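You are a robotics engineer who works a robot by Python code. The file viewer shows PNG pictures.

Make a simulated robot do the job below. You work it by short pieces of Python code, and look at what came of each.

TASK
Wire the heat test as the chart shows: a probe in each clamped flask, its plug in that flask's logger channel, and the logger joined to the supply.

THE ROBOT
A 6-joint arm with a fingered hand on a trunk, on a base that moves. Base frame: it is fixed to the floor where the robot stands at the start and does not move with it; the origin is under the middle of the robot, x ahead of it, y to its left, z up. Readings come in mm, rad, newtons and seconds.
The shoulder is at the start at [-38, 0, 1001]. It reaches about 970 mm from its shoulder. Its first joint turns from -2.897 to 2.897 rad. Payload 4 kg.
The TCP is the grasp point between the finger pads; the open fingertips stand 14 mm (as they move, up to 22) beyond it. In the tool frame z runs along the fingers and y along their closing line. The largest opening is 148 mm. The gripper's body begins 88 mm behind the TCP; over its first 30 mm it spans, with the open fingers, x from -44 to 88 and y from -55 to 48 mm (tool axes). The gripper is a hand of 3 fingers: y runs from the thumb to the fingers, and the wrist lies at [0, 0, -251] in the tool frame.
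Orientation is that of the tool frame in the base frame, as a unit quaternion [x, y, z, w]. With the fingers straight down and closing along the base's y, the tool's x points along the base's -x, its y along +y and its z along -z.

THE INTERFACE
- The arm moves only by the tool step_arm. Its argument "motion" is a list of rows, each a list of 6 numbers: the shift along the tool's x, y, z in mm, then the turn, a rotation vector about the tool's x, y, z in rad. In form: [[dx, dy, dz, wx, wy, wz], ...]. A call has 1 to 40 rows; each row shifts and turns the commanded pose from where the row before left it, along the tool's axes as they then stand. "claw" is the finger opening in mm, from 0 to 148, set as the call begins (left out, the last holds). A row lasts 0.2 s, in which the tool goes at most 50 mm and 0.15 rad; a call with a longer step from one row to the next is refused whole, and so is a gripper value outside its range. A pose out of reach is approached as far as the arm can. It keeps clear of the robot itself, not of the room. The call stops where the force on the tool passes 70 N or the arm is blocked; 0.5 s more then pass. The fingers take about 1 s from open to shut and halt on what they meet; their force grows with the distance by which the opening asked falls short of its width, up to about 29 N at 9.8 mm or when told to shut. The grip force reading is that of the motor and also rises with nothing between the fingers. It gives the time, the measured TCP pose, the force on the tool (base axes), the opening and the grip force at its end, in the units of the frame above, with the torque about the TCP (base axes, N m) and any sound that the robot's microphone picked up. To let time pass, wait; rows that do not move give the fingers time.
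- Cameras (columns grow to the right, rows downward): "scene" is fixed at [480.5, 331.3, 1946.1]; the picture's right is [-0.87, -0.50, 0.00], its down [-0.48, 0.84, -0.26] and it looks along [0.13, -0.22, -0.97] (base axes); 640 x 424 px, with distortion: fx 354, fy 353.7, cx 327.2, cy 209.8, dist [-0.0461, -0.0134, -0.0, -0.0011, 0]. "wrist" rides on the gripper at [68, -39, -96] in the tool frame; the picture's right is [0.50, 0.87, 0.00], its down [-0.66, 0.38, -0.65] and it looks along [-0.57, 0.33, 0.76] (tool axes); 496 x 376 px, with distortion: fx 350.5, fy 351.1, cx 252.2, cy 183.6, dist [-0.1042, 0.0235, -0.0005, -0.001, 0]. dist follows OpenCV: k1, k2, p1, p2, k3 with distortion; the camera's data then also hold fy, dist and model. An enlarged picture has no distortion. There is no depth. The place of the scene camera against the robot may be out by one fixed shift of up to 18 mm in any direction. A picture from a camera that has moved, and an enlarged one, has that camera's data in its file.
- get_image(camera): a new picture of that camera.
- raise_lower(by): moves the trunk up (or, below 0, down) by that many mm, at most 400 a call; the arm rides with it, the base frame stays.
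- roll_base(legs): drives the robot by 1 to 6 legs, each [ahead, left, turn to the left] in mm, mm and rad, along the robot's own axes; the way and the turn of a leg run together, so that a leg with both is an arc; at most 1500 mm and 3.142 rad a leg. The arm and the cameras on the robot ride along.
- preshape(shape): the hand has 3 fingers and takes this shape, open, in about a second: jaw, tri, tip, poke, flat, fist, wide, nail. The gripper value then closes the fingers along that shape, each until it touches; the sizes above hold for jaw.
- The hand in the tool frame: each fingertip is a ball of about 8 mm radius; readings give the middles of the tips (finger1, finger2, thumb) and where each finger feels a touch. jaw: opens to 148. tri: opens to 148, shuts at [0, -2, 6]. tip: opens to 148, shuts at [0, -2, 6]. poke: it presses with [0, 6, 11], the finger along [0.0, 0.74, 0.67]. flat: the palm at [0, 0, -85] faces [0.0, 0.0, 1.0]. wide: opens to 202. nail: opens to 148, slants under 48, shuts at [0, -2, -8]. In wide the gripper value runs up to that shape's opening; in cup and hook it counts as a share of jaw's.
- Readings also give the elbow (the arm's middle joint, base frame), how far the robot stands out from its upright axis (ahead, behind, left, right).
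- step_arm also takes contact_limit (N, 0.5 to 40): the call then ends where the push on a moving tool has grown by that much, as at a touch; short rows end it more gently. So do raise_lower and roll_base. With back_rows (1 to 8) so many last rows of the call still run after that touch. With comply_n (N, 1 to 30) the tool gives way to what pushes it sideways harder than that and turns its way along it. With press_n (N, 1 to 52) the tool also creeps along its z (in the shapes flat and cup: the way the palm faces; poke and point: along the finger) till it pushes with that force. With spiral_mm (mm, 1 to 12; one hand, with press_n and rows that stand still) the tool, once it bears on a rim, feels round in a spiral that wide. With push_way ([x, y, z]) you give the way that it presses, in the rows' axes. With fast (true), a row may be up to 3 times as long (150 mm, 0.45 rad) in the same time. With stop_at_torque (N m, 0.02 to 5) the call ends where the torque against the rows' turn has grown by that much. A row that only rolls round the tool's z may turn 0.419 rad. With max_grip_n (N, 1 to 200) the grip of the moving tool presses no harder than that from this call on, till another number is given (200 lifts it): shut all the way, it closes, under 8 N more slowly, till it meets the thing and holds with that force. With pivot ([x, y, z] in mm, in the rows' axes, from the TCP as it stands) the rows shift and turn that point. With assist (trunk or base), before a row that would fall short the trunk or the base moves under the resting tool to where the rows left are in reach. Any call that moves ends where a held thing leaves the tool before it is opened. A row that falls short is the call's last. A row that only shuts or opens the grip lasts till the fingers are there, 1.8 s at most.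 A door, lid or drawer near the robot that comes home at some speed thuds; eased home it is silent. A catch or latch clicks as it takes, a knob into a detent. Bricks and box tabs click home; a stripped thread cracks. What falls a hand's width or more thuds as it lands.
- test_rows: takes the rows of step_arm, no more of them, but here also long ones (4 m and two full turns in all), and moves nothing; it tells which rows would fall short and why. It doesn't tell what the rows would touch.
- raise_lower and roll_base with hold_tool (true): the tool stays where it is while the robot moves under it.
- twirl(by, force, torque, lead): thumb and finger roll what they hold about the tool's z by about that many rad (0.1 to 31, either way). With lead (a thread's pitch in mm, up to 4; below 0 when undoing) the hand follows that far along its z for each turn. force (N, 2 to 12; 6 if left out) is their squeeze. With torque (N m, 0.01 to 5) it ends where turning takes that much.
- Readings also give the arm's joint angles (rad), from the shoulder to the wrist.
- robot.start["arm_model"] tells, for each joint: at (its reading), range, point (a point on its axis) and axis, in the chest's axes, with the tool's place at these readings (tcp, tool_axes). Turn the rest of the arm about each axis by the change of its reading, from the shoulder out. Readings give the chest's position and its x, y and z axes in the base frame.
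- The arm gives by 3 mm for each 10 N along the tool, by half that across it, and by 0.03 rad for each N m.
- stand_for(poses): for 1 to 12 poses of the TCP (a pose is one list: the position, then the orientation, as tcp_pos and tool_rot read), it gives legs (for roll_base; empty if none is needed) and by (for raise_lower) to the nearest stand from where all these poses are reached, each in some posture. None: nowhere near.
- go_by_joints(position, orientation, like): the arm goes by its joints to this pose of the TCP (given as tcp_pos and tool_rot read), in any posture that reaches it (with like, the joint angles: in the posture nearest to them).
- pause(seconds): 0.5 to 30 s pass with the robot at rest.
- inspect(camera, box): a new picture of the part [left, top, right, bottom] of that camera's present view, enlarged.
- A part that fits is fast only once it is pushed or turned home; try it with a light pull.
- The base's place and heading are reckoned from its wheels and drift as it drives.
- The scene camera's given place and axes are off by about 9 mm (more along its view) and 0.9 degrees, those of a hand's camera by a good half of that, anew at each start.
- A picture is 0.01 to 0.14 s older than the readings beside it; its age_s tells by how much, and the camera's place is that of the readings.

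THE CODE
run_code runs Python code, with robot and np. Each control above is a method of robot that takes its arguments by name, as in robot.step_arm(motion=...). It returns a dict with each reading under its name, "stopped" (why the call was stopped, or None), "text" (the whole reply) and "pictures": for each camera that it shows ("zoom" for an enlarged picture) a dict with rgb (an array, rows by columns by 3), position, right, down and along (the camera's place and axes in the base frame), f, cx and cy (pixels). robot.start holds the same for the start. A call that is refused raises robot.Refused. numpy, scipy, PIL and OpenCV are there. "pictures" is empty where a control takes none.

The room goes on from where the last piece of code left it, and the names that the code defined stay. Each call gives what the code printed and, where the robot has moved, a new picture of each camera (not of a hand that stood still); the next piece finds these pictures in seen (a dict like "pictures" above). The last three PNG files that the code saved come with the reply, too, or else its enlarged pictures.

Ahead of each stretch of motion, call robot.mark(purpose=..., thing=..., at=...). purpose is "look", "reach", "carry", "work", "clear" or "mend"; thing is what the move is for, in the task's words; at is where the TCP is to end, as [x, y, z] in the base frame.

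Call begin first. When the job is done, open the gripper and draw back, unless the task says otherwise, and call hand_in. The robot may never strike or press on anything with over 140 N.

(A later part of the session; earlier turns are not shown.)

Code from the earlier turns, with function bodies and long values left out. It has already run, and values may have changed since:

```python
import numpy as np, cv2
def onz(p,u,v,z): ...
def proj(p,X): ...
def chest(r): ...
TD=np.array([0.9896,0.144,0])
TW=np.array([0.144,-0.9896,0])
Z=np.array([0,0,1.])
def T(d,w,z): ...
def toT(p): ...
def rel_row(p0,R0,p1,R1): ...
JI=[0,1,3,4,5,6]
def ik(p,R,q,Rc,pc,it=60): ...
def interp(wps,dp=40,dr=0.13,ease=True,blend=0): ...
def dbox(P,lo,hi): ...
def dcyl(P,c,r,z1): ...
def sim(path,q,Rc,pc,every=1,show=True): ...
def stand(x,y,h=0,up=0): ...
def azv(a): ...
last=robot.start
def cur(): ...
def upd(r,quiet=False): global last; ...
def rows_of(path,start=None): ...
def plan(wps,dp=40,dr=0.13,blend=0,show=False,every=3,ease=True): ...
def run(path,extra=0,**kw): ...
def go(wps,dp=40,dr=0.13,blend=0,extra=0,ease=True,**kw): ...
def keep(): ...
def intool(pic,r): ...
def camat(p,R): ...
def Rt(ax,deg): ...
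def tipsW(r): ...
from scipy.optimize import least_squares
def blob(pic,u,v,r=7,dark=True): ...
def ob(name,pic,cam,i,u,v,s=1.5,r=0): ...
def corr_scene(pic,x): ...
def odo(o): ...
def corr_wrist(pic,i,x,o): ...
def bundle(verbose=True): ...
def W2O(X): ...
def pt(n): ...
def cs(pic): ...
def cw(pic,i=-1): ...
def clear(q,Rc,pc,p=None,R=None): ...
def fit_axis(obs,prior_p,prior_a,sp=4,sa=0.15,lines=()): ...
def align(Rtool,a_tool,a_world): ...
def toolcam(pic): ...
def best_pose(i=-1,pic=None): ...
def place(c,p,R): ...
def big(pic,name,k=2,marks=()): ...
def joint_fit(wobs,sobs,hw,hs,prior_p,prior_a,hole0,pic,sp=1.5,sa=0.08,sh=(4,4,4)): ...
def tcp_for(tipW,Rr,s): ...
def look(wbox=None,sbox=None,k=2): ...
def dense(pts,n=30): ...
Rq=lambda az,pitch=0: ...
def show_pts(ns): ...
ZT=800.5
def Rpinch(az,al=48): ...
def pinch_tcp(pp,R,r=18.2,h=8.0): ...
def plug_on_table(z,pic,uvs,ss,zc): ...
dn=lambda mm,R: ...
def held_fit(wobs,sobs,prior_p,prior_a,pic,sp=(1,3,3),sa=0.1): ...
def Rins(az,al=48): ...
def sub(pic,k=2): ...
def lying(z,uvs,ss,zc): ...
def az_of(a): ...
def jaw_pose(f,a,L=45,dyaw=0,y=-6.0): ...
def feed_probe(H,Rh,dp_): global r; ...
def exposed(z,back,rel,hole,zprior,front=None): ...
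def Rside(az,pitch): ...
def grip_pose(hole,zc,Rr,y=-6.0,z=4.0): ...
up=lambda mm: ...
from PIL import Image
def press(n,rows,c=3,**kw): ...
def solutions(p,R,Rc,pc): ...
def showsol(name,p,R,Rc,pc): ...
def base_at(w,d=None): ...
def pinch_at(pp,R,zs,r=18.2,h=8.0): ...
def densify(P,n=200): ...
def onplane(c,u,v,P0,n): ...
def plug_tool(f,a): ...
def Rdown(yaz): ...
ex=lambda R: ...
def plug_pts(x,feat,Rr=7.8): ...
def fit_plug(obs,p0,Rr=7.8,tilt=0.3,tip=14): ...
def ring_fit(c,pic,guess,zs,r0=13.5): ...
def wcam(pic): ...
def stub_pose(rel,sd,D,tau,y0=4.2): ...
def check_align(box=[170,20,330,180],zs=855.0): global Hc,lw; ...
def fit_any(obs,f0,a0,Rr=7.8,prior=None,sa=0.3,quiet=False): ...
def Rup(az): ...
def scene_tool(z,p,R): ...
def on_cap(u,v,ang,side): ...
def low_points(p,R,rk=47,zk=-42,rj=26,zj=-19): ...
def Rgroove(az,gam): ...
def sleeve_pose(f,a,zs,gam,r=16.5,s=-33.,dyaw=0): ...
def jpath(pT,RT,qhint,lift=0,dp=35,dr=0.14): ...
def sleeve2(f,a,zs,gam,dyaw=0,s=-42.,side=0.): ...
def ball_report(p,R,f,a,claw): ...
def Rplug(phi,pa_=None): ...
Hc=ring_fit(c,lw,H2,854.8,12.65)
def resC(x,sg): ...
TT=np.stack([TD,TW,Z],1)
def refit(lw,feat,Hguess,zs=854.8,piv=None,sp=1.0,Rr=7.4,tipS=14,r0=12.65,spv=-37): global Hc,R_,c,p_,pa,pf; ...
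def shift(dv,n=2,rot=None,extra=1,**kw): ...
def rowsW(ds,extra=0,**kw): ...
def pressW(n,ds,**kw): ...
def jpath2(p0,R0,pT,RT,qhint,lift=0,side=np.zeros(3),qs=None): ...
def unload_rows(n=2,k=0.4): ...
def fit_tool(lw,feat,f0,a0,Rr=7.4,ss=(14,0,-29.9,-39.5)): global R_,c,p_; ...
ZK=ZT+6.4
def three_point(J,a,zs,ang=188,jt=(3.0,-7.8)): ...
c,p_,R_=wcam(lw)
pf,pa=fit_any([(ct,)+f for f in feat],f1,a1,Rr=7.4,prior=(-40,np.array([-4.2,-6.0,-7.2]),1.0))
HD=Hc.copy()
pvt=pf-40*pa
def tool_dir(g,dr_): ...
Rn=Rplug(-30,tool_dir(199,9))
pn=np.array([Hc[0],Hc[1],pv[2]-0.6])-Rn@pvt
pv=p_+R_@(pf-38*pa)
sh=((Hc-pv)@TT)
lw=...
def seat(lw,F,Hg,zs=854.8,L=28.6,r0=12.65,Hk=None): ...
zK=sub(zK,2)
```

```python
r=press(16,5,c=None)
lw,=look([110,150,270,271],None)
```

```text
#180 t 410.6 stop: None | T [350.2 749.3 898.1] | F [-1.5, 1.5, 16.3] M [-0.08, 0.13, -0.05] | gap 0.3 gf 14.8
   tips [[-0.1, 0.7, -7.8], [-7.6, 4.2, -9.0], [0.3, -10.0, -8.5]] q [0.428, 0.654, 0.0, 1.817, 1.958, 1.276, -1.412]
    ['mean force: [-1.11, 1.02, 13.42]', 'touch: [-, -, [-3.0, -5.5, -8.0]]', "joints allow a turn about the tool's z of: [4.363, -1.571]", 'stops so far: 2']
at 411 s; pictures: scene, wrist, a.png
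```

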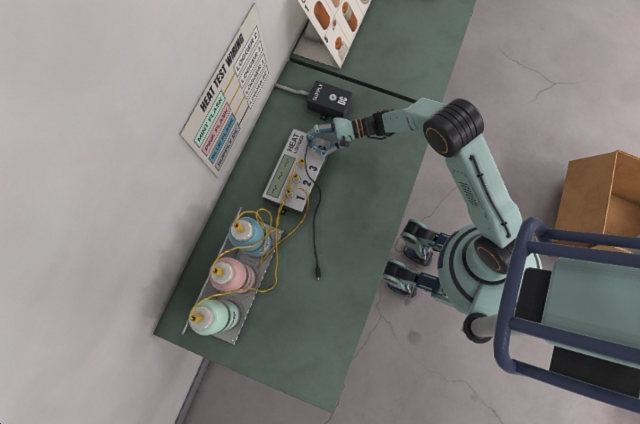

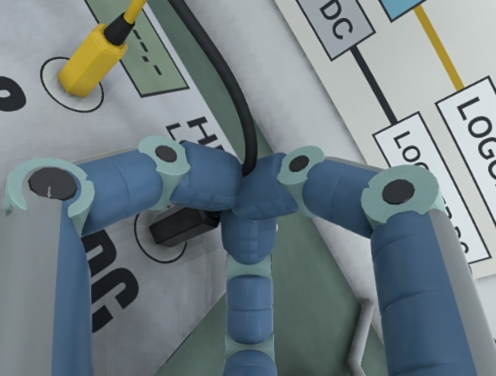

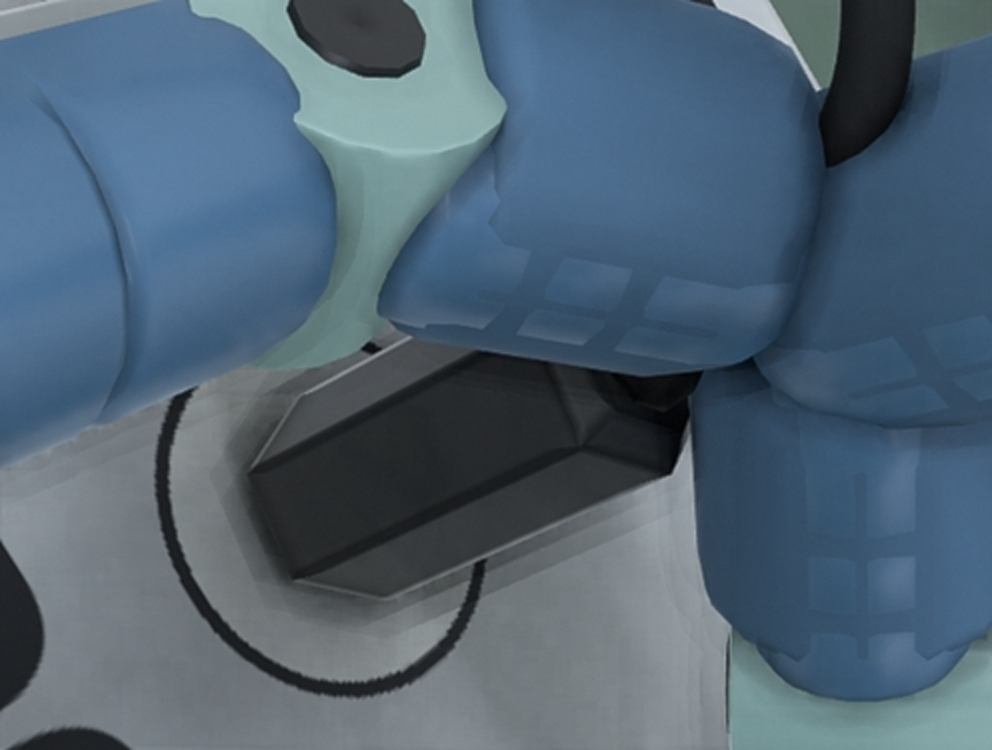

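```python
fK2,aK2=lying(zK,[(654,741),(650,677),(628,412)],[9,0,-40.4],ZK)
JK2=fK2-40.4*aK2
for uv in((624,340),(598,200),(563,0)):
    d=onz(cs(zK),*uv,ZT+4)-JK2;print(round(d@aK2,1),round(d@azv(az_of(aK2)+90),1))
pS,RS=three_point(JK2,aK2,ZT,ang=187,jt=(3.8,-8.2));print(toT(pS))
p0,R0=cur();zh=R0[:,2]*[1,1,0];zh/=np.linalg.norm(zh)
pb=p0-zh*58+Z*42
w=[(p0+Z*4-zh*6,R0),(pb,R0)]+jpath2(pb,R0,pS+Z*32,RS,[-0.5,0.4,0,1.8,0,0.8,2.9],lift=45,side=-TD*35)
path=plan(w,dp=36,dr=0.14,blend=1.0,show=True,every=2)
showsol('K2',pS,RS,*chest(last))
```

```text
front [168.9  362.09 806.9 ] az -115.4 scale 0.99
-10.8 -0.2
-32.3 2.0
-63.5 5.0
[177.25 399.78 800.5 ]
goal joints [-0.59  0.39  1.8  -0.15  0.8   3.11]
0 [338. 756. 908.] [ 0.46  0.63  1.84  1.93  1.29 -1.4 ] (18, 'knuckle', 'logger')  
2 [300. 771. 938.] [ 0.54  0.53  1.9   1.81  1.33 -1.29] (49, 'knuckle', 'logger')  
4 [284. 752. 942.] [ 0.54  0.5   1.87  1.64  1.34 -0.99] (46, 'knuckle', 'logger')  
6 [270. 729. 944.] [ 0.53  0.48  1.83  1.47  1.35 -0.67] (52, 'knuckle', 'logger')  
8 [256. 705. 945.] [ 0.49  0.46  1.78  1.31  1.37 -0.36] (65, 'knuckle', 'logger')  
10 [243. 680. 945.] [ 0.44  0.44  1.74  1.16  1.39 -0.05] (83, 'knuckle', 'logger')  
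12 [229. 653. 943.] [0.38 0.42 1.7  1.02 1.4  0.26] (89, 'knuckle', 'logger')  
14 [217. 625. 939.] [0.29 0.4  1.67 0.88 1.4  0.58] (81, 'knuckle', 'logger')  
16 [206. 595. 933.] [0.19 0.39 1.65 0.74 1.38 0.91] (75, 'knuckle', 'logger')  
18 [196. 563. 922.] [0.06 0.37 1.64 0.6  1.33 1.25] (74, 'knuckle', 'logger')  
20 [189. 529. 908.] [-0.07  0.36  1.65  0.45  1.26  1.61] (75, 'knuckle', 'logger')  
22 [183. 493. 890.] [-0.22  0.35  1.68  0.3   1.16  2.01] (79, 'knuckle', 'logger')  
24 [180. 456. 868.] [-0.38  0.36  1.72  0.14  1.02  2.43] (67, 'knuckle', 'table')  
26 [178. 417. 843.] [-0.52  0.37  1.77 -0.05  0.86  2.9 ] (49, 'knuckle', 'table')  
27 [177. 405. 836.] [-0.57  0.38  1.79 -0.12  0.82  3.05] (43, 'knuckle', 'table') LIMIT [7] 
28 [177. 400. 832.] [-0.59  0.39  1.8  -0.15  0.8   3.11] (40, 'knuckle', 'table') LIMIT [7] 
rows 29 worst (18, 'knuckle', 'logger', 0) max dq [0.08 0.05 0.04 0.1  0.08 0.24]
   K2 [-0.58  0.44  1.81  2.98 -0.73 -0.02] (8, 'knuckle', 'table') [5]
   K2 [-0.58  0.44  1.81 -0.16  0.73  3.12] (8, 'knuckle', 'table') [7]
at 411 s; pictures: none, as the robot has not moved
```

```python
pS,RS=three_point(JK2,aK2,ZT,ang=114,jt=(9.0,0.8));print(toT(pS))
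HS=T(337.5,951,856)
Rc,pc=chest(last)
for phi in (35,45,55,65):
    Rn=Rplug(phi,tool_dir(117,6));pn=HS+Z*45-Rn@np.array([0,0,-7.])
    q,e=ik(pn,Rn,[0.3,0.5,0,2.0,-2.2,1.4,-0.9],Rc,pc);print(phi,q[JI].round(2),round(e,4),clear(q,Rc,pc,pn,Rn),low_points(pn,Rn))
w=[(p0+Z*4-zh*6,R0),(pb,R0)]+jpath2(pb,R0,pS+Z*32,RS,[-0.5,0.4,0,1.8,0,0.8,-1.9],lift=45,side=-TD*35)
path=plan(w,dp=34,dr=0.14,blend=1.0,show=True,every=2)
```

```text
[192.68 392.29 800.5 ]
35 [ 0.31  0.63  1.92 -2.97  1.05 -0.48] 0.0 (-10, 'knuckle', 'supply') [(150, 47, [318.0, 909.0, 853.0]), (150, 26, [331.0, 933.0, 869.0]), (150, 36, [325.0, 922.0, 862.0]), (150, 42, [298.0, 898.0, 860.0])]
45 [ 0.23  0.64  1.87 -2.67  1.05 -0.62] 0.0 (-10, 'knuckle', 'supply') [(150, 47, [326.0, 906.0, 853.0]), (150, 26, [335.0, 932.0, 869.0]), (150, 36, [330.0, 920.0, 862.0]), (150, 42, [308.0, 892.0, 860.0])]
55 [ 0.16  0.67  1.79 -2.38  1.08 -0.78] 0.0 (-9, 'knuckle', 'supply') [(150, 47, [334.0, 905.0, 853.0]), (150, 26, [338.0, 932.0, 869.0]), (150, 36, [336.0, 919.0, 862.0]), (150, 42, [319.0, 888.0, 860.0])]
65 [ 0.1   0.71  1.68 -2.12  1.12 -0.93] 0.0 (-10, 'knuckle', 'supply') [(150, 47, [342.0, 905.0, 853.0]), (150, 26, [341.0, 932.0, 869.0]), (150, 36, [341.0, 919.0, 862.0]), (150, 42, [330.0, 886.0, 860.0])]
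goal joints [-0.59  0.42  1.73 -0.15  0.83 -1.9 ]
0 [339. 756. 908.] [ 0.45  0.63  1.84  1.93  1.29 -1.4 ] (17, 'knuckle', 'logger')  
2 [299. 768. 938.] [ 0.54  0.54  1.9   1.8   1.34 -1.37] (51, 'knuckle', 'logger')  
4 [279. 740. 943.] [ 0.53  0.5   1.84  1.56  1.36 -1.34] (57, 'knuckle', 'logger')  
6 [261. 707. 945.] [ 0.49  0.48  1.78  1.34  1.38 -1.34] (65, 'knuckle', 'logger')  
8 [245. 674. 944.] [ 0.43  0.46  1.71  1.15  1.41 -1.37] (71, 'knuckle', 'logger')  
10 [231. 641. 942.] [ 0.34  0.44  1.67  0.98  1.42 -1.42] (75, 'knuckle', 'logger')  
12 [219. 609. 937.] [ 0.24  0.42  1.63  0.83  1.41 -1.48] (77, 'knuckle', 'logger')  
14 [209. 577. 928.] [ 0.12  0.4   1.61  0.68  1.38 -1.56] (76, 'knuckle', 'logger')  
16 [202. 545. 917.] [ 0.    0.39  1.6   0.55  1.33 -1.63] (73, 'knuckle', 'logger')  
18 [198. 514. 904.] [-0.13  0.39  1.61  0.41  1.26 -1.7 ] (74, 'knuckle', 'logger')  
20 [195. 483. 888.] [-0.25  0.39  1.62  0.28  1.17 -1.77] (80, 'knuckle', 'table')  
22 [193. 452. 870.] [-0.37  0.39  1.65  0.15  1.07 -1.83] (67, 'knuckle', 'table')  
24 [193. 421. 851.] [-0.49  0.41  1.69  0.    0.95 -1.88] (53, 'knuckle', 'table')  
26 [193. 396. 835.] [-0.57  0.42  1.72 -0.12  0.85 -1.9 ] (42, 'knuckle', 'table')  
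27 [193. 392. 832.] [-0.59  0.42  1.73 -0.15  0.83 -1.9 ] (40, 'knuckle', 'table')  
rows 28 worst (17, 'knuckle', 'logger', 0) max dq [0.06 0.05 0.04 0.12 0.06 0.04]
at 411 s; pictures: none, as the robot has not moved
```

```python
rows=rows_of(path)
robot.mark(purpose='clear',thing='plug of the supply lead in the logger',at=[float(x) for x in pb])
r=upd(robot.step_arm(motion=unload_rows(2)+rows[:2],claw=31))
robot.mark(purpose='reach',thing='other plug of the supply lead',at=[float(x) for x in pS])
if r['stopped'] is None:
    r=run(path[2:],extra=1)
    lw,lsx=look([100,40,400,267],[245,100,385,260])
```

```text
#181 t 411.9 stop: None | T [316.1 766.9 926.3] | F [-0.4, -0.9, -0.6] M [-0.04, 0.0, -0.02] | gap 31.5 gf 0.1
   tips [[21.3, 12.2, -8.6], [-22.2, 11.4, -8.2], [0.8, -24.2, -7.6]] q [0.501, 0.571, 0.0, 1.892, 1.887, 1.314, -1.384]
    ["joints allow a turn about the tool's z of: [4.363, -1.571]", 'stops so far: 2']
#182 t 417.6 stop: None | T [194.  393.1 834. ] | F [0.6, 0.6, 0.0] M [-0.03, 0.0, -0.01] | gap 32.0 gf 0.0
   tips [[21.3, 12.2, -8.6], [-22.2, 11.4, -8.2], [-0.3, -22.8, -7.5]] q [-0.586, 0.424, 0.0, 1.724, -0.147, 0.838, -1.904]
    ["joints allow a turn about the tool's z of: [4.887, -1.047]", 'stops so far: 2']
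at 418 s; pictures: scene, wrist, a.png, b.png
```

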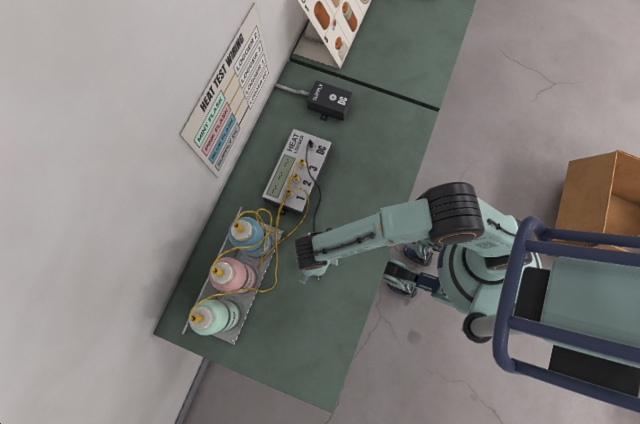

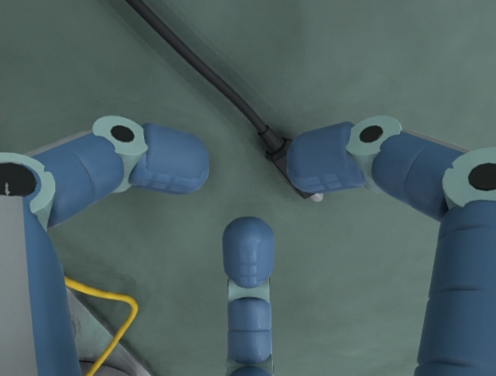

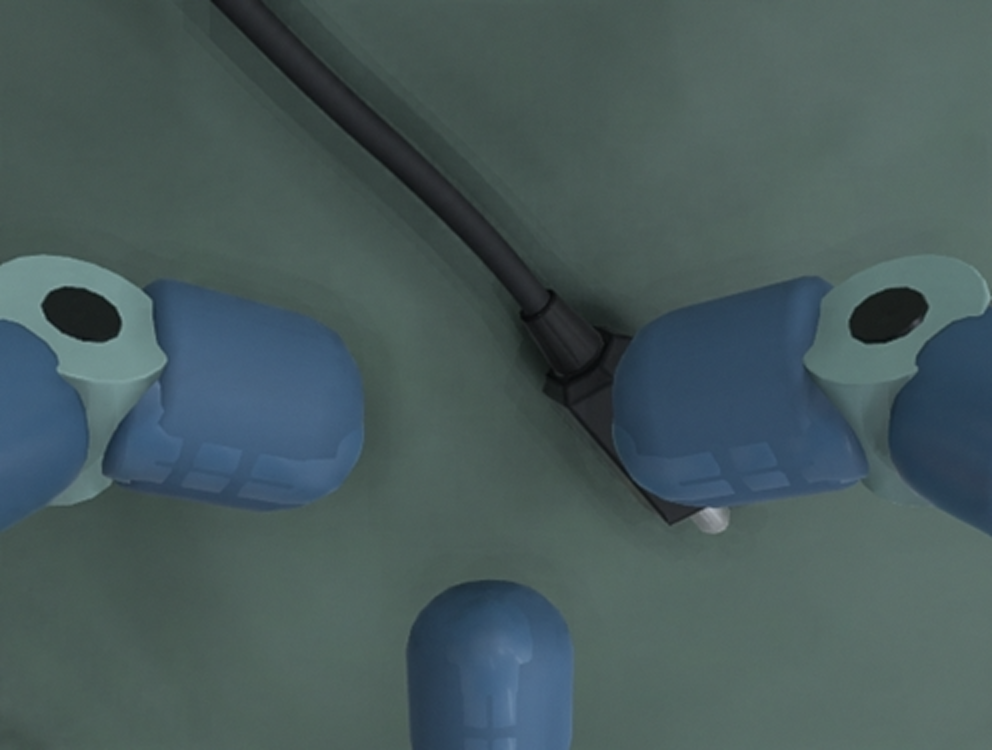

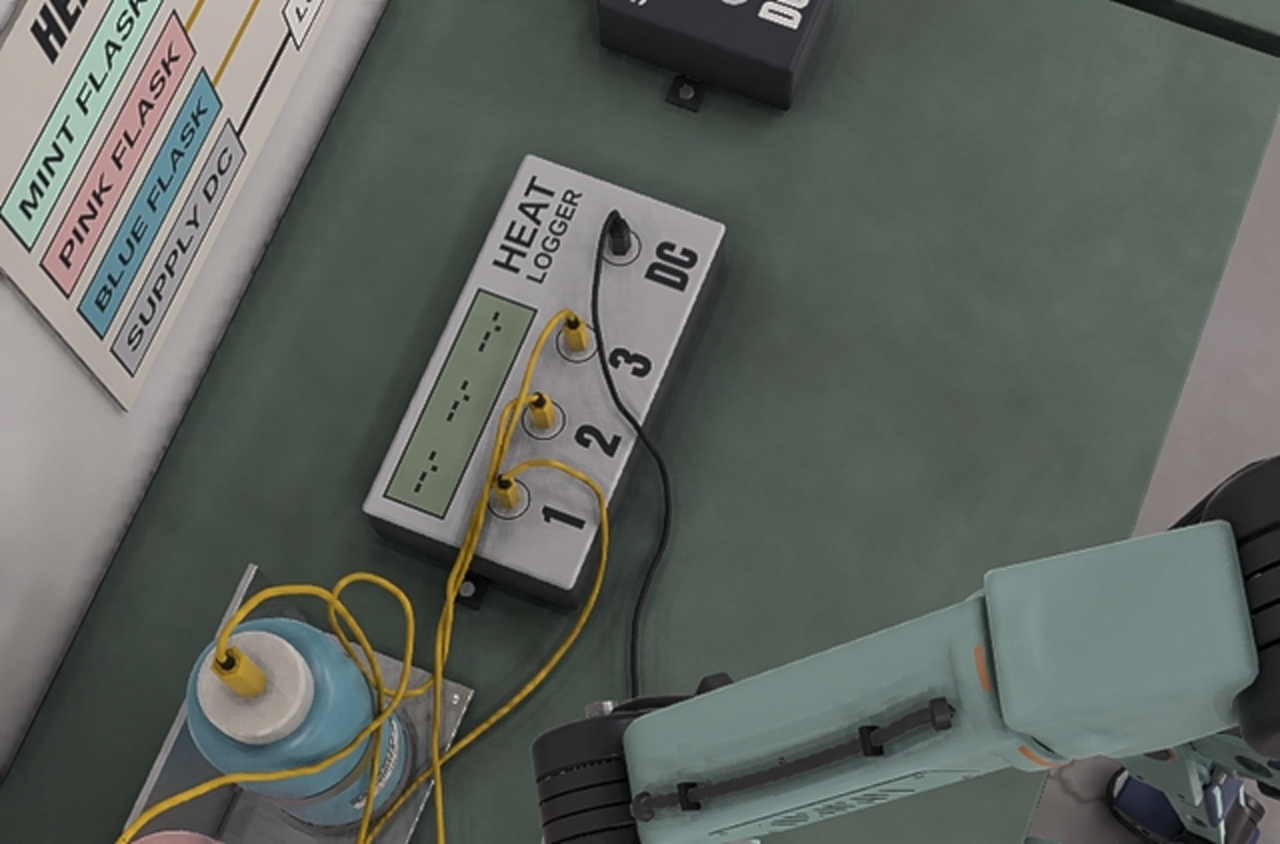

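```python
c,p_,R_=wcam(lw)
Xe=onz(c,538,306,ZK);Xt=onz(c,712,517,ZK)
print('end',toT(Xe).round(1),'tipball',toT(Xt).round(1),'len',np.linalg.norm(Xe-Xt),'az',az_of(Xt-Xe),'expected',toT(JK2).round(1),'tcp',toT(p_).round(1))
for uv in((485,240),(420,175),(340,105),(245,10)):
    d=onz(c,*uv,ZT+5.5)-Xe;print(round(d@aK2,1),round(d@azv(az_of(aK2)+90),1))
assert np.linalg.norm(Xe-JK2)<4
JK2=Xe.copy()
pS,RS=three_point(JK2,aK2,ZT,ang=114,jt=(8.9,1.3))
p0,R0=cur();dlt=p0-p_
robot.mark(purpose='reach',thing='other plug of the supply lead',at=[float(x) for x in pS])
path=plan([(pS+dlt+Z*16,RS),(pS+dlt-Z*2,RS)],dp=6,dr=0.1,ease=False)
r=run(path,contact_limit=2.5)
lw,=look([110,90,390,302],None)
```

```text
end [185.9 396.  806.9] tipball [166.2 354.2 806.9] len 46.26484321152885 az -115.22052719240618 expected [186.2 398.6 806.9] tcp [194.1 394.  834.4]
-11.3 0.1
-22.9 1.2
-34.9 3.2
-48.9 4.4
rows 7 worst (6, 'knuckle', 'table', 6) max dq [0.   0.01 0.   0.   0.01 0.  ]
#183 t 419.9 stop: stopped in row 7: the force on the tool changed by as much as was asked; the commanded pose now lies on the row's line, as far along as the tool got | T [192.4 390.3 799. ] | F [-0.3, -0.8, 1.4] M [0.0, -0.05, 0.01] | gap 32.4 gf 0.1
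   tips [[21.3, 12.2, -8.6], [-22.2, 11.4, -8.2], [-0.3, -22.8, -7.5]] q [-0.586, 0.478, 0.0, 1.747, -0.162, 0.752, -1.885]
    ['touch: [-, -, [-0.7, -23.4, -0.5]]', "joints allow a turn about the tool's z of: [4.887, -1.047]", 'stops so far: 2', "stopped in row 7: the force on the tool changed by as much as was asked; the commanded pose now lies on the row's line, as far along as the tool got"]
at 420 s; pictures: scene, wrist, a.png
```

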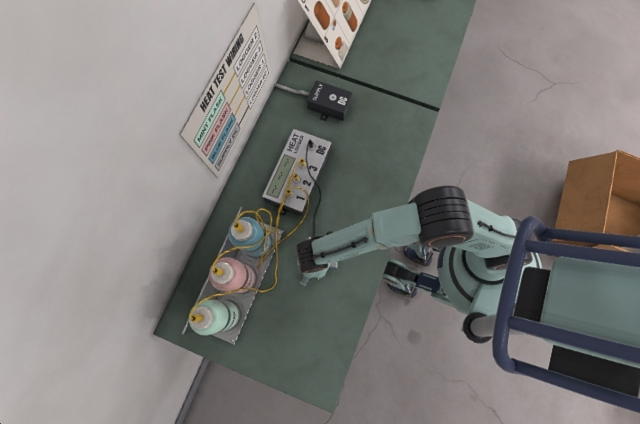

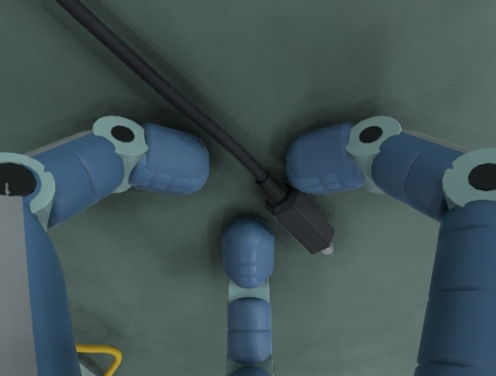

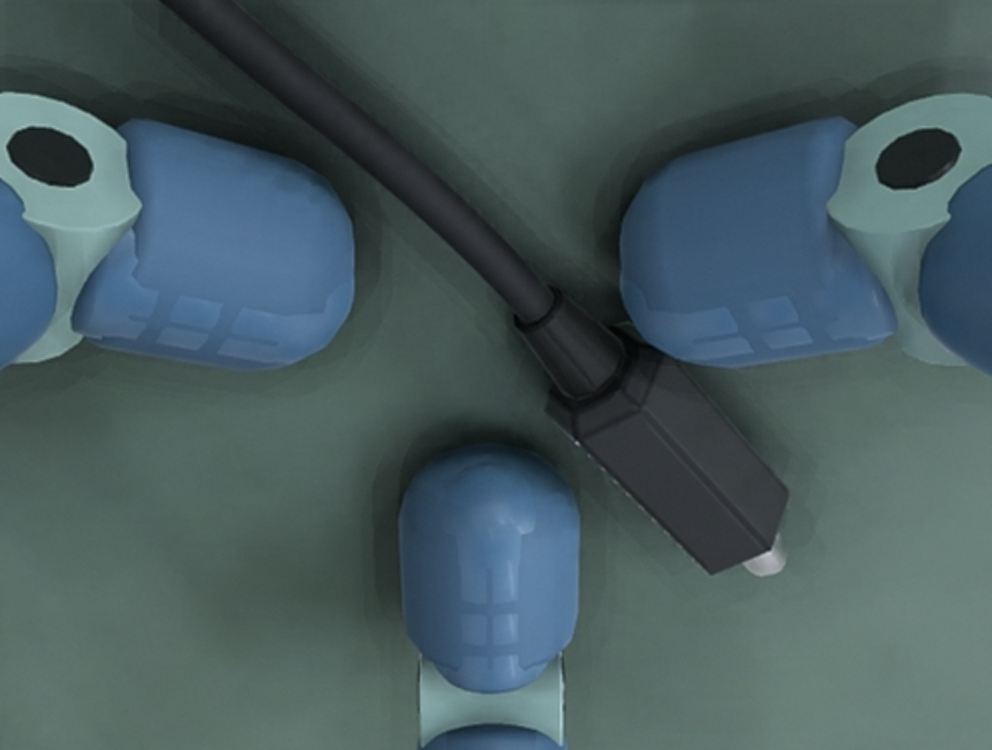

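```python
r=upd(robot.step_arm(motion=[[0]*6]*10,claw=0,max_grip_n=10))
lw,=look([110,90,390,302],None)
```

```text
#184 t 422.4 stop: None | T [192.4 390.3 798.9] | F [-0.2, 0.5, 0.9] M [-0.02, 0.0, 0.03] | gap 1.6 gf 6.7
   tips [[11.3, 7.1, -8.8], [-10.1, 5.4, -9.7], [-0.2, -1.8, -8.4]] q [-0.586, 0.478, 0.0, 1.747, -0.161, 0.752, -1.887]
    ['mean force: [0.12, -0.15, 0.64]', 'touch: [[6.0, 6.4, -8.0], -, -]', "joints allow a turn about the tool's z of: [4.887, -1.047]", 'stops so far: 2']
at 422 s; pictures: scene, wrist, a.png
```

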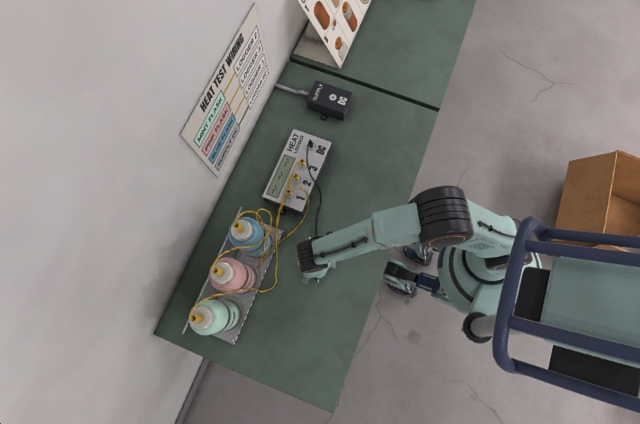

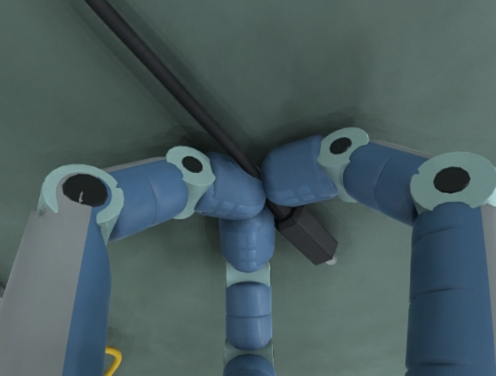

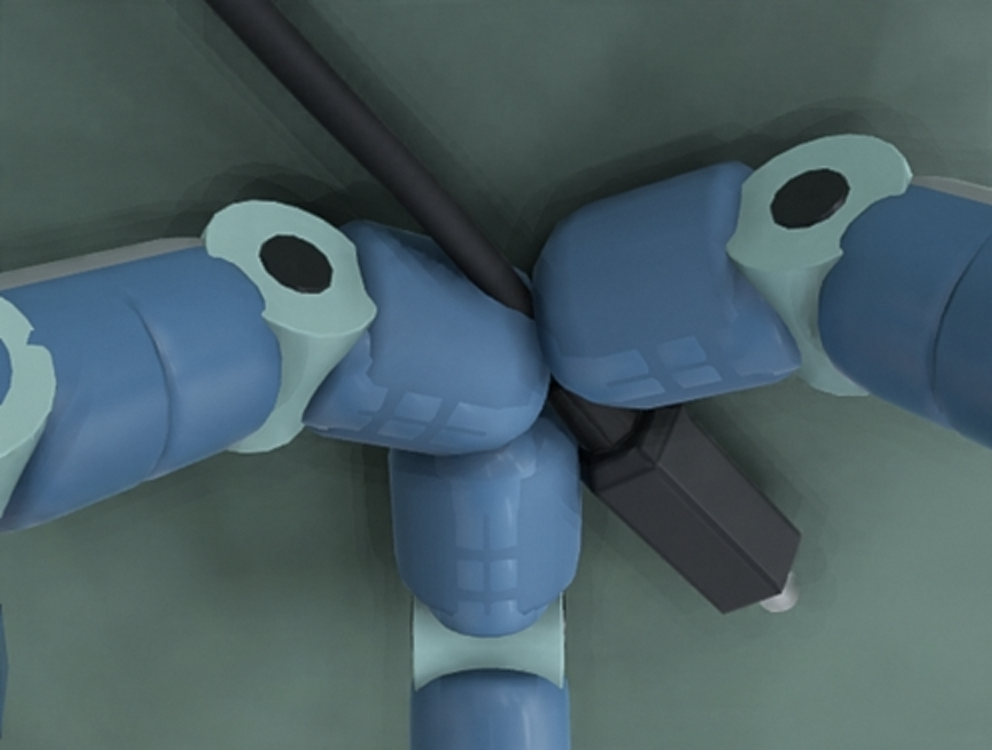

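```python
robot.mark(purpose='carry',thing='other plug of the supply lead',at=[float(x) for x in HS+Z*62])
r=rowsW([(0,0,4),(0,0,7),(0,1,8),(-1,3,8),(-1,4,6)],extra=1)
lw,=look([176,140,376,292],None)
```

```text
#185 t 423.7 stop: None | T [190.9 398.1 831.8] | F [-0.3, -0.3, 0.5] M [-0.03, 0.05, 0.02] | gap 0.0 gf 4.6
   tips [[11.7, 6.5, -8.4], [-10.1, 6.2, -8.7], [0.4, -2.6, -7.7]] q [-0.581, 0.414, 0.0, 1.751, -0.15, 0.813, -1.906]
    ['touch: [[6.4, 7.1, -6.3], -, -]', "joints allow a turn about the tool's z of: [4.887, -1.047]", 'stops so far: 2']
at 424 s; pictures: scene, wrist, a.png
```

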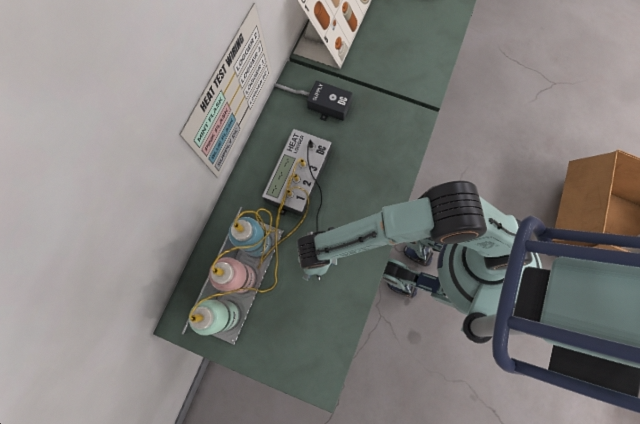

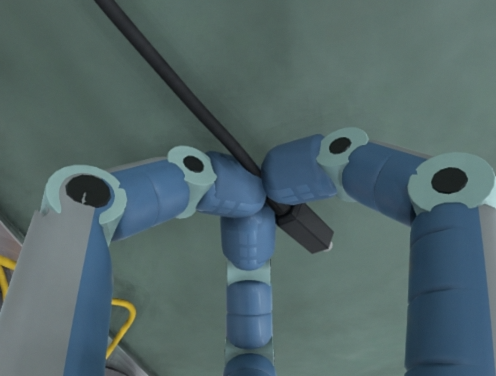

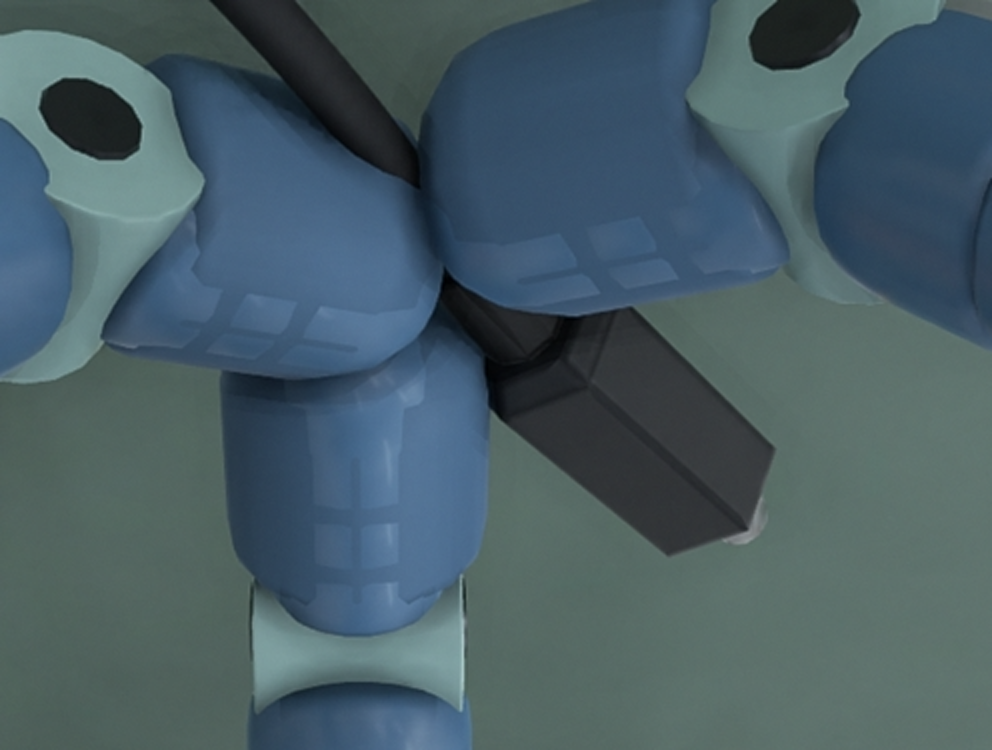

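```python
feat=[(6.2,None,738,517,4.),(-1.3,0,776,449,2.),(-1.3,1,748,529,2.),(-1.3,2,668,556,2.),(-28.6,0,630,308,8.),(-28.6,1,590,386,3.),(-28.6,2,506,420,3.)]
ax1=tool_dir(114,8)
f1,a1=fit_tool(lw,feat,ax1*44+[3,0,-6],ax1,Rr=7.4,ss=(9,0,-31,-40.4))
ct=toolcam(lw)
pf,pa=fit_any([(ct,)+f for f in feat],f1,a1,Rr=7.4,prior=(-40,np.array([3.3,5.8,-6.5]),1.0))
print('az',np.degrees(np.arctan2(pa[1],pa[0]))%360,'droop',np.degrees(np.arcsin(pa[2])),'joint',(pf-40.4*pa).round(1))
RI=Rplug(50,tool_dir(np.degrees(np.arctan2(pa[1],pa[0])),6));pI=tcp_for(HS+Z*11,RI,9)
print(toT(pI),low_points(pI,RI))
p0,R0=cur()
w=jpath2(p0,R0,pI+Z*28,RI,[0.2,0.65,0,1.83,-2.5,1.06,-0.7],lift=65,side=-TD*95+TW*30)+[(pI,RI)]
path=plan(w,dp=30,dr=0.12,blend=1.5,show=True,every=2)
for p,R in path[::3]:
    print(toT(p).round(0),'tip',toT(p+R@(pf+9*pa)).round(0),'z az',round(az_of(R[:,2])),'z el',round(np.degrees(np.arcsin(R[2,2]))),'tail',(-R@pa@TT).round(2),'anchor',np.linalg.norm(p-T(342,752,896)).round(),'wrist',toT(p-251*R[:,2]).round(0))
print(robot.test_rows(motion=rows_of(path))['text'])
```

```text
front [-14.1  44.6   1.1] +- [1.2 1.2 1.3] axis [-0.418, 0.896, 0.148] +- [0.7 0.5] rms 0.64
az in tool 115.00108965415922
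9 [-17.9  52.7   2.5] height 829.4
0 [-14.1  44.6   1.1] height 830.7
-31 [-1.2 16.8 -3.4] height 835.4
-40.4 [ 2.8  8.4 -4.8] height 836.8
f1 s -46.4 dist 7.8 [ 6.4  3.4 -2.7]
f2 s -37.6 dist 13.3 [-11.7  -4.7  -4.3]
th s -49.7 dist 7.0 [-6.2 -2.7 -1.5]
front [-12.9  43.4  -0.2] +- [0.5 0.5 0.5] axis [-0.422, 0.893, 0.156] +- [0.4 0.4] rms 0.78
az 115.27045004041707 droop 8.985246442634995 joint [ 4.1  7.3 -6.5]
[345.59 950.02 920.44] [(150, 47, [334.0, 898.0, 874.0])]
goal joints [ 0.18  0.55  1.85 -2.48  1.   -0.74]
0 [188. 411. 838.] [-0.58  0.39  1.77 -0.2   0.82 -1.87] (44, 'knuckle', 'table')  
2 [178. 461. 863.] [-0.57  0.3   1.85 -0.38  0.88 -1.75] (63, 'knuckle', 'table')  
4 [169. 512. 887.] [-0.55  0.23  1.92 -0.54  0.94 -1.64] (81, 'knuckle', 'table')  
6 [163. 564. 909.] [-0.53  0.16  1.99 -0.71  0.99 -1.55] (98, 'knuckle', 'table')  
8 [162. 618. 930.] [-0.49  0.12  2.05 -0.88  1.03 -1.47] (112, 'knuckle', 'table')  
10 [168. 672. 946.] [-0.42  0.1   2.11 -1.08  1.04 -1.39] (123, 'knuckle', 'table')  
12 [182. 725. 958.] [-0.33  0.11  2.15 -1.3   1.04 -1.28] (119, 'knuckle', 'logger')  
14 [205. 777. 964.] [-0.23  0.16  2.16 -1.55  1.02 -1.16] (104, 'knuckle', 'logger')  
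16 [235. 825. 965.] [-0.11  0.24  2.14 -1.81  1.01 -1.03] (84, 'knuckle', 'logger')  
18 [271. 870. 961.] [-0.01  0.34  2.07 -2.05  1.02 -0.91] (66, 'knuckle', 'logger')  
20 [309. 912. 955.] [ 0.1   0.45  1.98 -2.28  1.01 -0.81] (57, 'knuckle', 'supply')  
22 [342. 946. 940.] [ 0.17  0.56  1.87 -2.47  1.01 -0.73] (30, 'knuckle', 'supply')  
24 [346. 950. 920.] [ 0.18  0.61  1.84 -2.5   1.04 -0.7 ] (10, 'knuckle', 'supply')  
rows 25 worst (10, 'knuckle', 'supply', 24) max dq [0.06 0.06 0.06 0.13 0.03 0.07]
[188. 411. 838.] tip [160. 365. 835.] z az 66 z el -88 tail [0.4  0.9  0.19] anchor 379.0 wrist [ 184.  402. 1089.]
[173. 487. 875.] tip [147. 442. 860.] z az 74 z el -75 tail [0.35 0.85 0.4 ] anchor 315.0 wrist [ 155.  426. 1118.]
[163. 564. 909.] tip [139. 523. 884.] z az 73 z el -63 tail [0.3  0.75 0.59] anchor 260.0 wrist [ 130.  454. 1132.]
[164. 645. 938.] tip [143. 610. 903.] z az 72 z el -49 tail [0.24 0.6  0.76] anchor 212.0 wrist [ 113.  490. 1129.]
[182. 725. 958.] tip [164. 699. 914.] z az 69 z el -36 tail [0.17 0.43 0.89] anchor 174.0 wrist [ 109.  537. 1107.]
[219. 801. 965.] tip [205. 785. 916.] z az 65 z el -24 tail [0.1  0.24 0.96] anchor 149.0 wrist [ 122.  595. 1068.]
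[271. 870. 961.] tip [259. 862. 909.] z az 59 z el -15 tail [0.04 0.09 0.99] anchor 152.0 wrist [ 146.  662. 1025.]
[326. 930. 949.] tip [317. 929. 895.] z az 52 z el -8 tail [-0.02 -0.01  1.  ] anchor 186.0 wrist [174. 733. 983.]
[346. 950. 920.] tip [338. 951. 867.] z az 50 z el -6 tail [-0.03 -0.04  1.  ] anchor 200.0 wrist [185. 759. 947.]
every row is in reach
fingertips at the last pose, as now bent (base frame): [[771.0, -297.0, 919.0], [783.0, -280.0, 910.0], [781.0, -286.0, 922.0]]
at 424 s; pictures: scene, wrist
```

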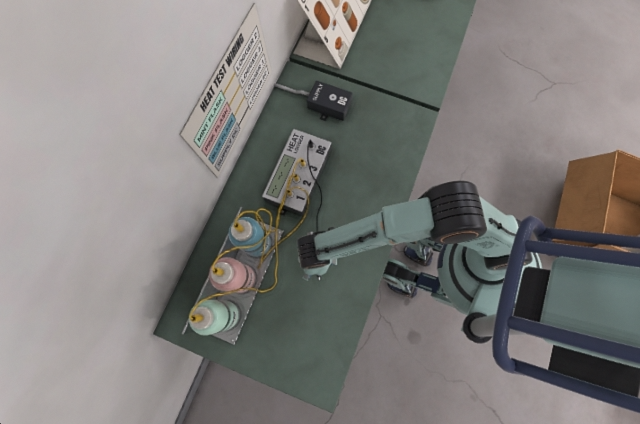

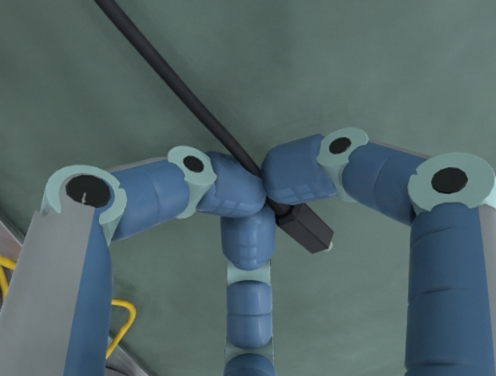

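```python
w=jpath2(p0,R0,pI+Z*28,RI,[0.2,0.65,0,1.83,-2.5,1.06,-0.7],lift=72,side=-TD*130+TW*45)+[(pI,RI)]
path=plan(w,dp=28,dr=0.12,blend=1.5)
t=robot.test_rows(motion=rows_of(path))['text'];print(t)
assert 'every row is in reach' in t
robot.mark(purpose='carry',thing='other plug of the supply lead',at=[float(x) for x in pI])
r=run(path,extra=1)
lw,lsx=look([226,170,386,291],[265,60,425,220])
```

```text
goal joints [ 0.18  0.55  1.85 -2.48  1.   -0.74]
rows 28 worst (10, 'knuckle', 'supply', 27) max dq [0.05 0.06 0.06 0.12 0.02 0.07]
every row is in reach
fingertips at the last pose, as now bent (base frame): [[771.0, -297.0, 919.0], [783.0, -280.0, 910.0], [781.0, -286.0, 922.0]]
#186 t 429.9 stop: None | T [342.1 949.8 919.3] | F [0.6, -0.6, -0.1] M [0.02, -0.03, -0.02] | gap 0.0 gf 5.1
   tips [[11.7, 6.5, -8.4], [-10.1, 6.2, -8.7], [-0.1, -1.1, -7.1]] q [0.178, 0.607, 0.0, 1.854, -2.494, 1.037, -0.698]
    ['touch: [[5.9, 7.2, -5.8], -, -]', "joints allow a turn about the tool's z of: [3.665, -2.269]", 'stops so far: 2']
at 430 s; pictures: scene, wrist, a.png, b.png
```

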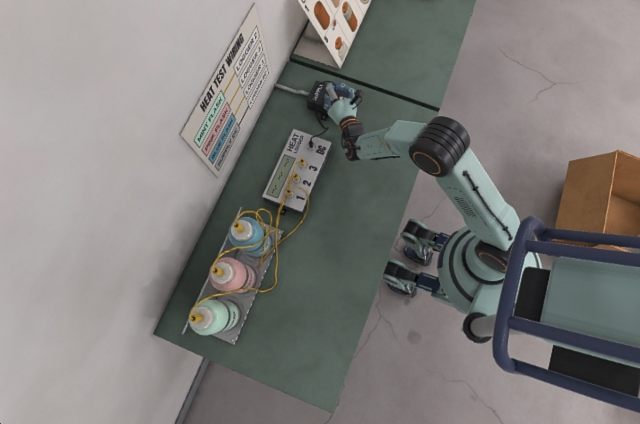

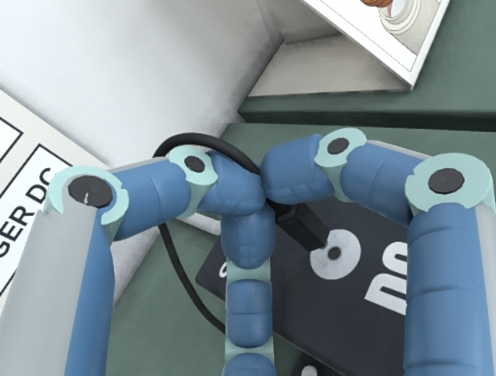

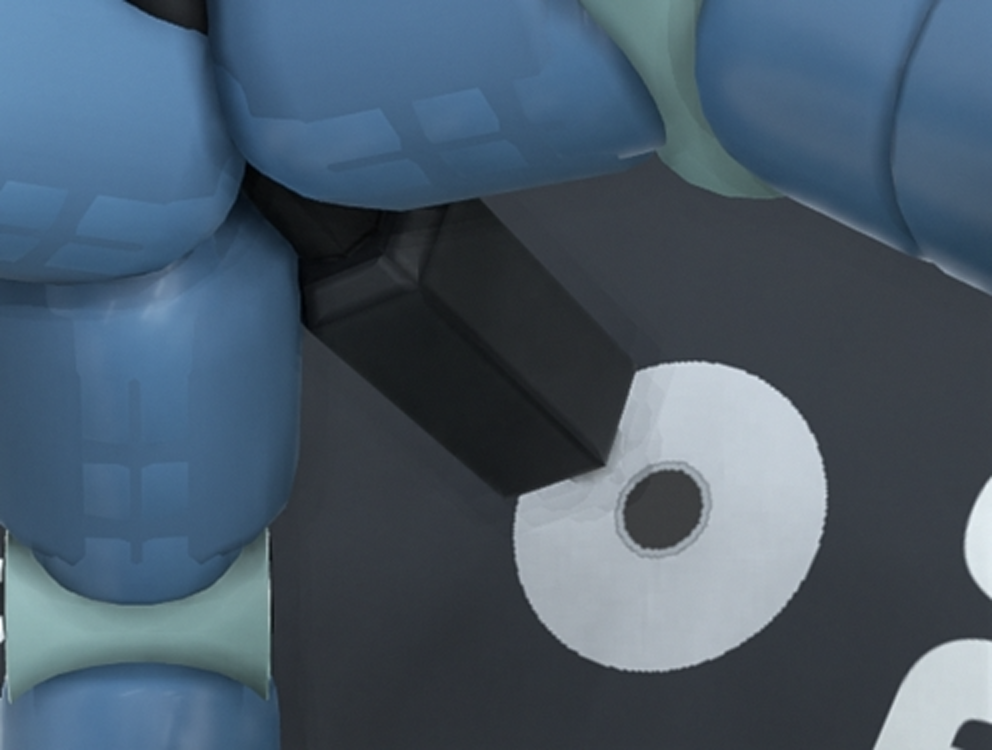

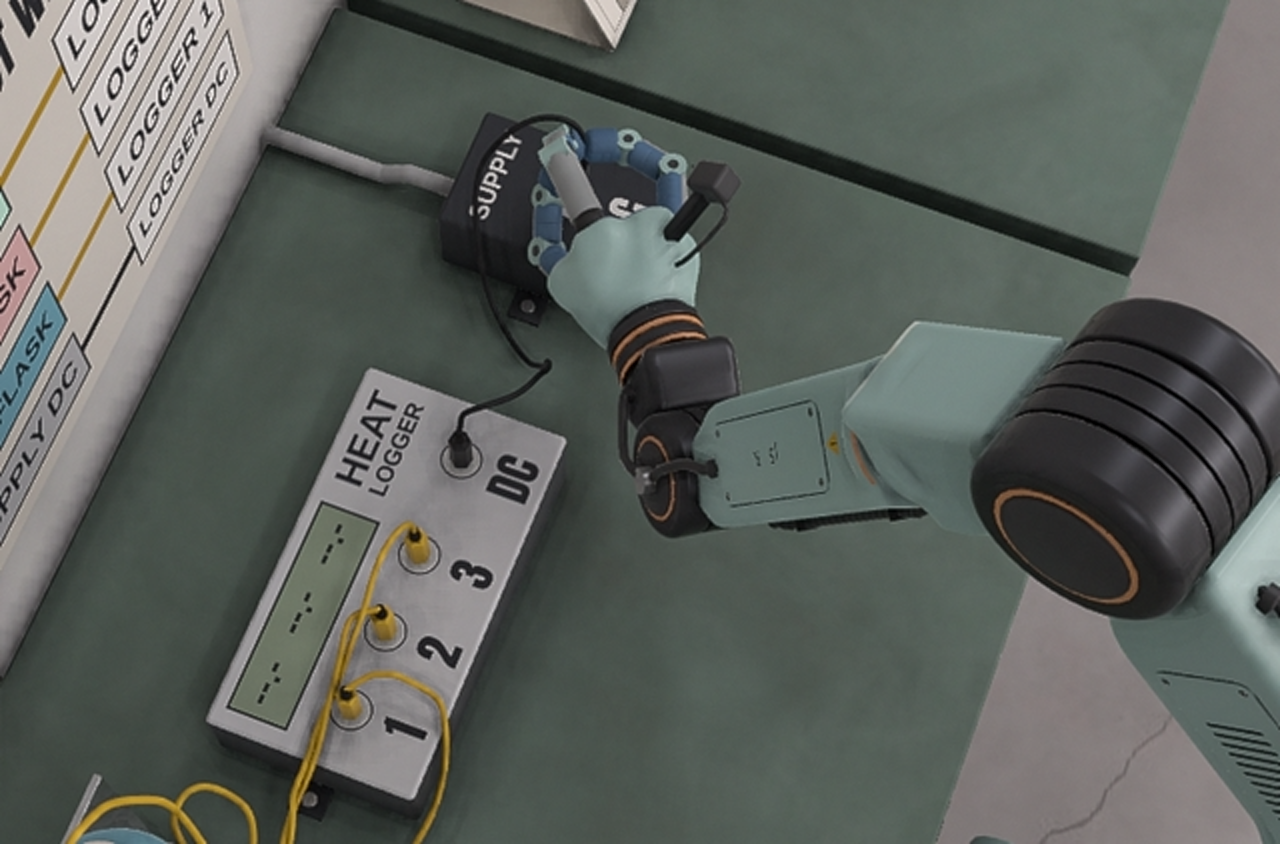

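```python
refit(lw,[(-1.3,0,636,373,3.),(-1.3,1,605,466,2.),(-1.3,2,511,497,3.),(-28.6,1,419,288,3.),(-28.6,2,315,330,3.)],None,piv=np.array([3.2,6.0,-6.2]),spv=-40,tipS=9)
def disc(c,pic,g,zs,r0=12.2):
    from scipy.ndimage import map_coordinates
    gray=pic['rgb'].astype(float).mean(2);pts=[];cen=np.array([g[0],g[1],zs])
    for ph in np.linspace(0,6.283,72,endpoint=False):
        rs=r0+np.linspace(-2.5,2.5,101);P=cen+np.outer(rs,[np.cos(ph),np.sin(ph),0]);v=map_coordinates(gray,proj(c,P)[:,::-1].T,order=1)
        if v[0]<140 or v[-1]>90 or v[-1]<45: continue
        pts.append(P[np.argmax(v<(v[0]+v[-1])/2)])
    pts=np.array(pts);s=least_squares(lambda x:np.hypot(pts[:,0]-x[0],pts[:,1]-x[1])-x[2],[cen[0],cen[1],r0],loss='soft_l1',f_scale=0.1)
    cen[:2]=s.x[:2];print('disc',toT(cen).round(1),'r',s.x[2].round(2),len(pts));return cen
for zs in (854.8,856,857): Hs=disc(c,lw,onz(c,663,509,zs),zs)
print('hole dia',np.linalg.norm(onz(c,623,509,855)-onz(c,703,509,855)))
print('tcp',toT(p_).round(1),'cam',toT(c['position']).round(0),np.degrees(np.arctan2(pa[1],pa[0]))%360,np.degrees(np.arcsin(pa[2])))
print('tip px',proj(c,p_+R_@(pf+6.2*pa)))
```

```text
front [-18.3  46.9   5.9] +- [1.4 1.5 1.5] axis [-0.429, 0.893, 0.139] +- [0.8 0.6] rms 0.27
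   pivot [-1.1 11.2  0.3] tipW [340.7 952.  858.9] axisW [ 0.03  0.01 -1.  ]
front [-14.3  42.8   1.5] +- [0.5 0.5 0.5] axis [-0.446, 0.878, 0.171] +- [0.4 0.4] rms 0.94
   pivot [ 3.6  7.6 -5.3] tipW [337.2 950.5 864.7] axisW [ 0.06  0.03 -1.  ]
disc [336.8 950.9 854.8] r 12.64 60
disc [336.1 950.6 856. ] r 12.53 60
disc [335.5 950.3 857. ] r 12.44 60
hole dia 6.5602425535984095
tcp [342.9 949.5 918.4] cam [249. 913. 994.] 116.92964098295104 9.823236300581762
tip px [[583.3  443.67]]
at 430 s; pictures: none, as the robot has not moved
```

```python
def bright(z,name='a.png',g=0.5,lo=10):
    a=np.clip((z['rgb'].astype(float)-lo)/(230-lo),0,1)**g*255
    Image.fromarray(a.astype(np.uint8)).save(name)
lw,=look([260,190,365,270],None)
bright(lw)
```

```text
at 430 s; pictures: a.png
```

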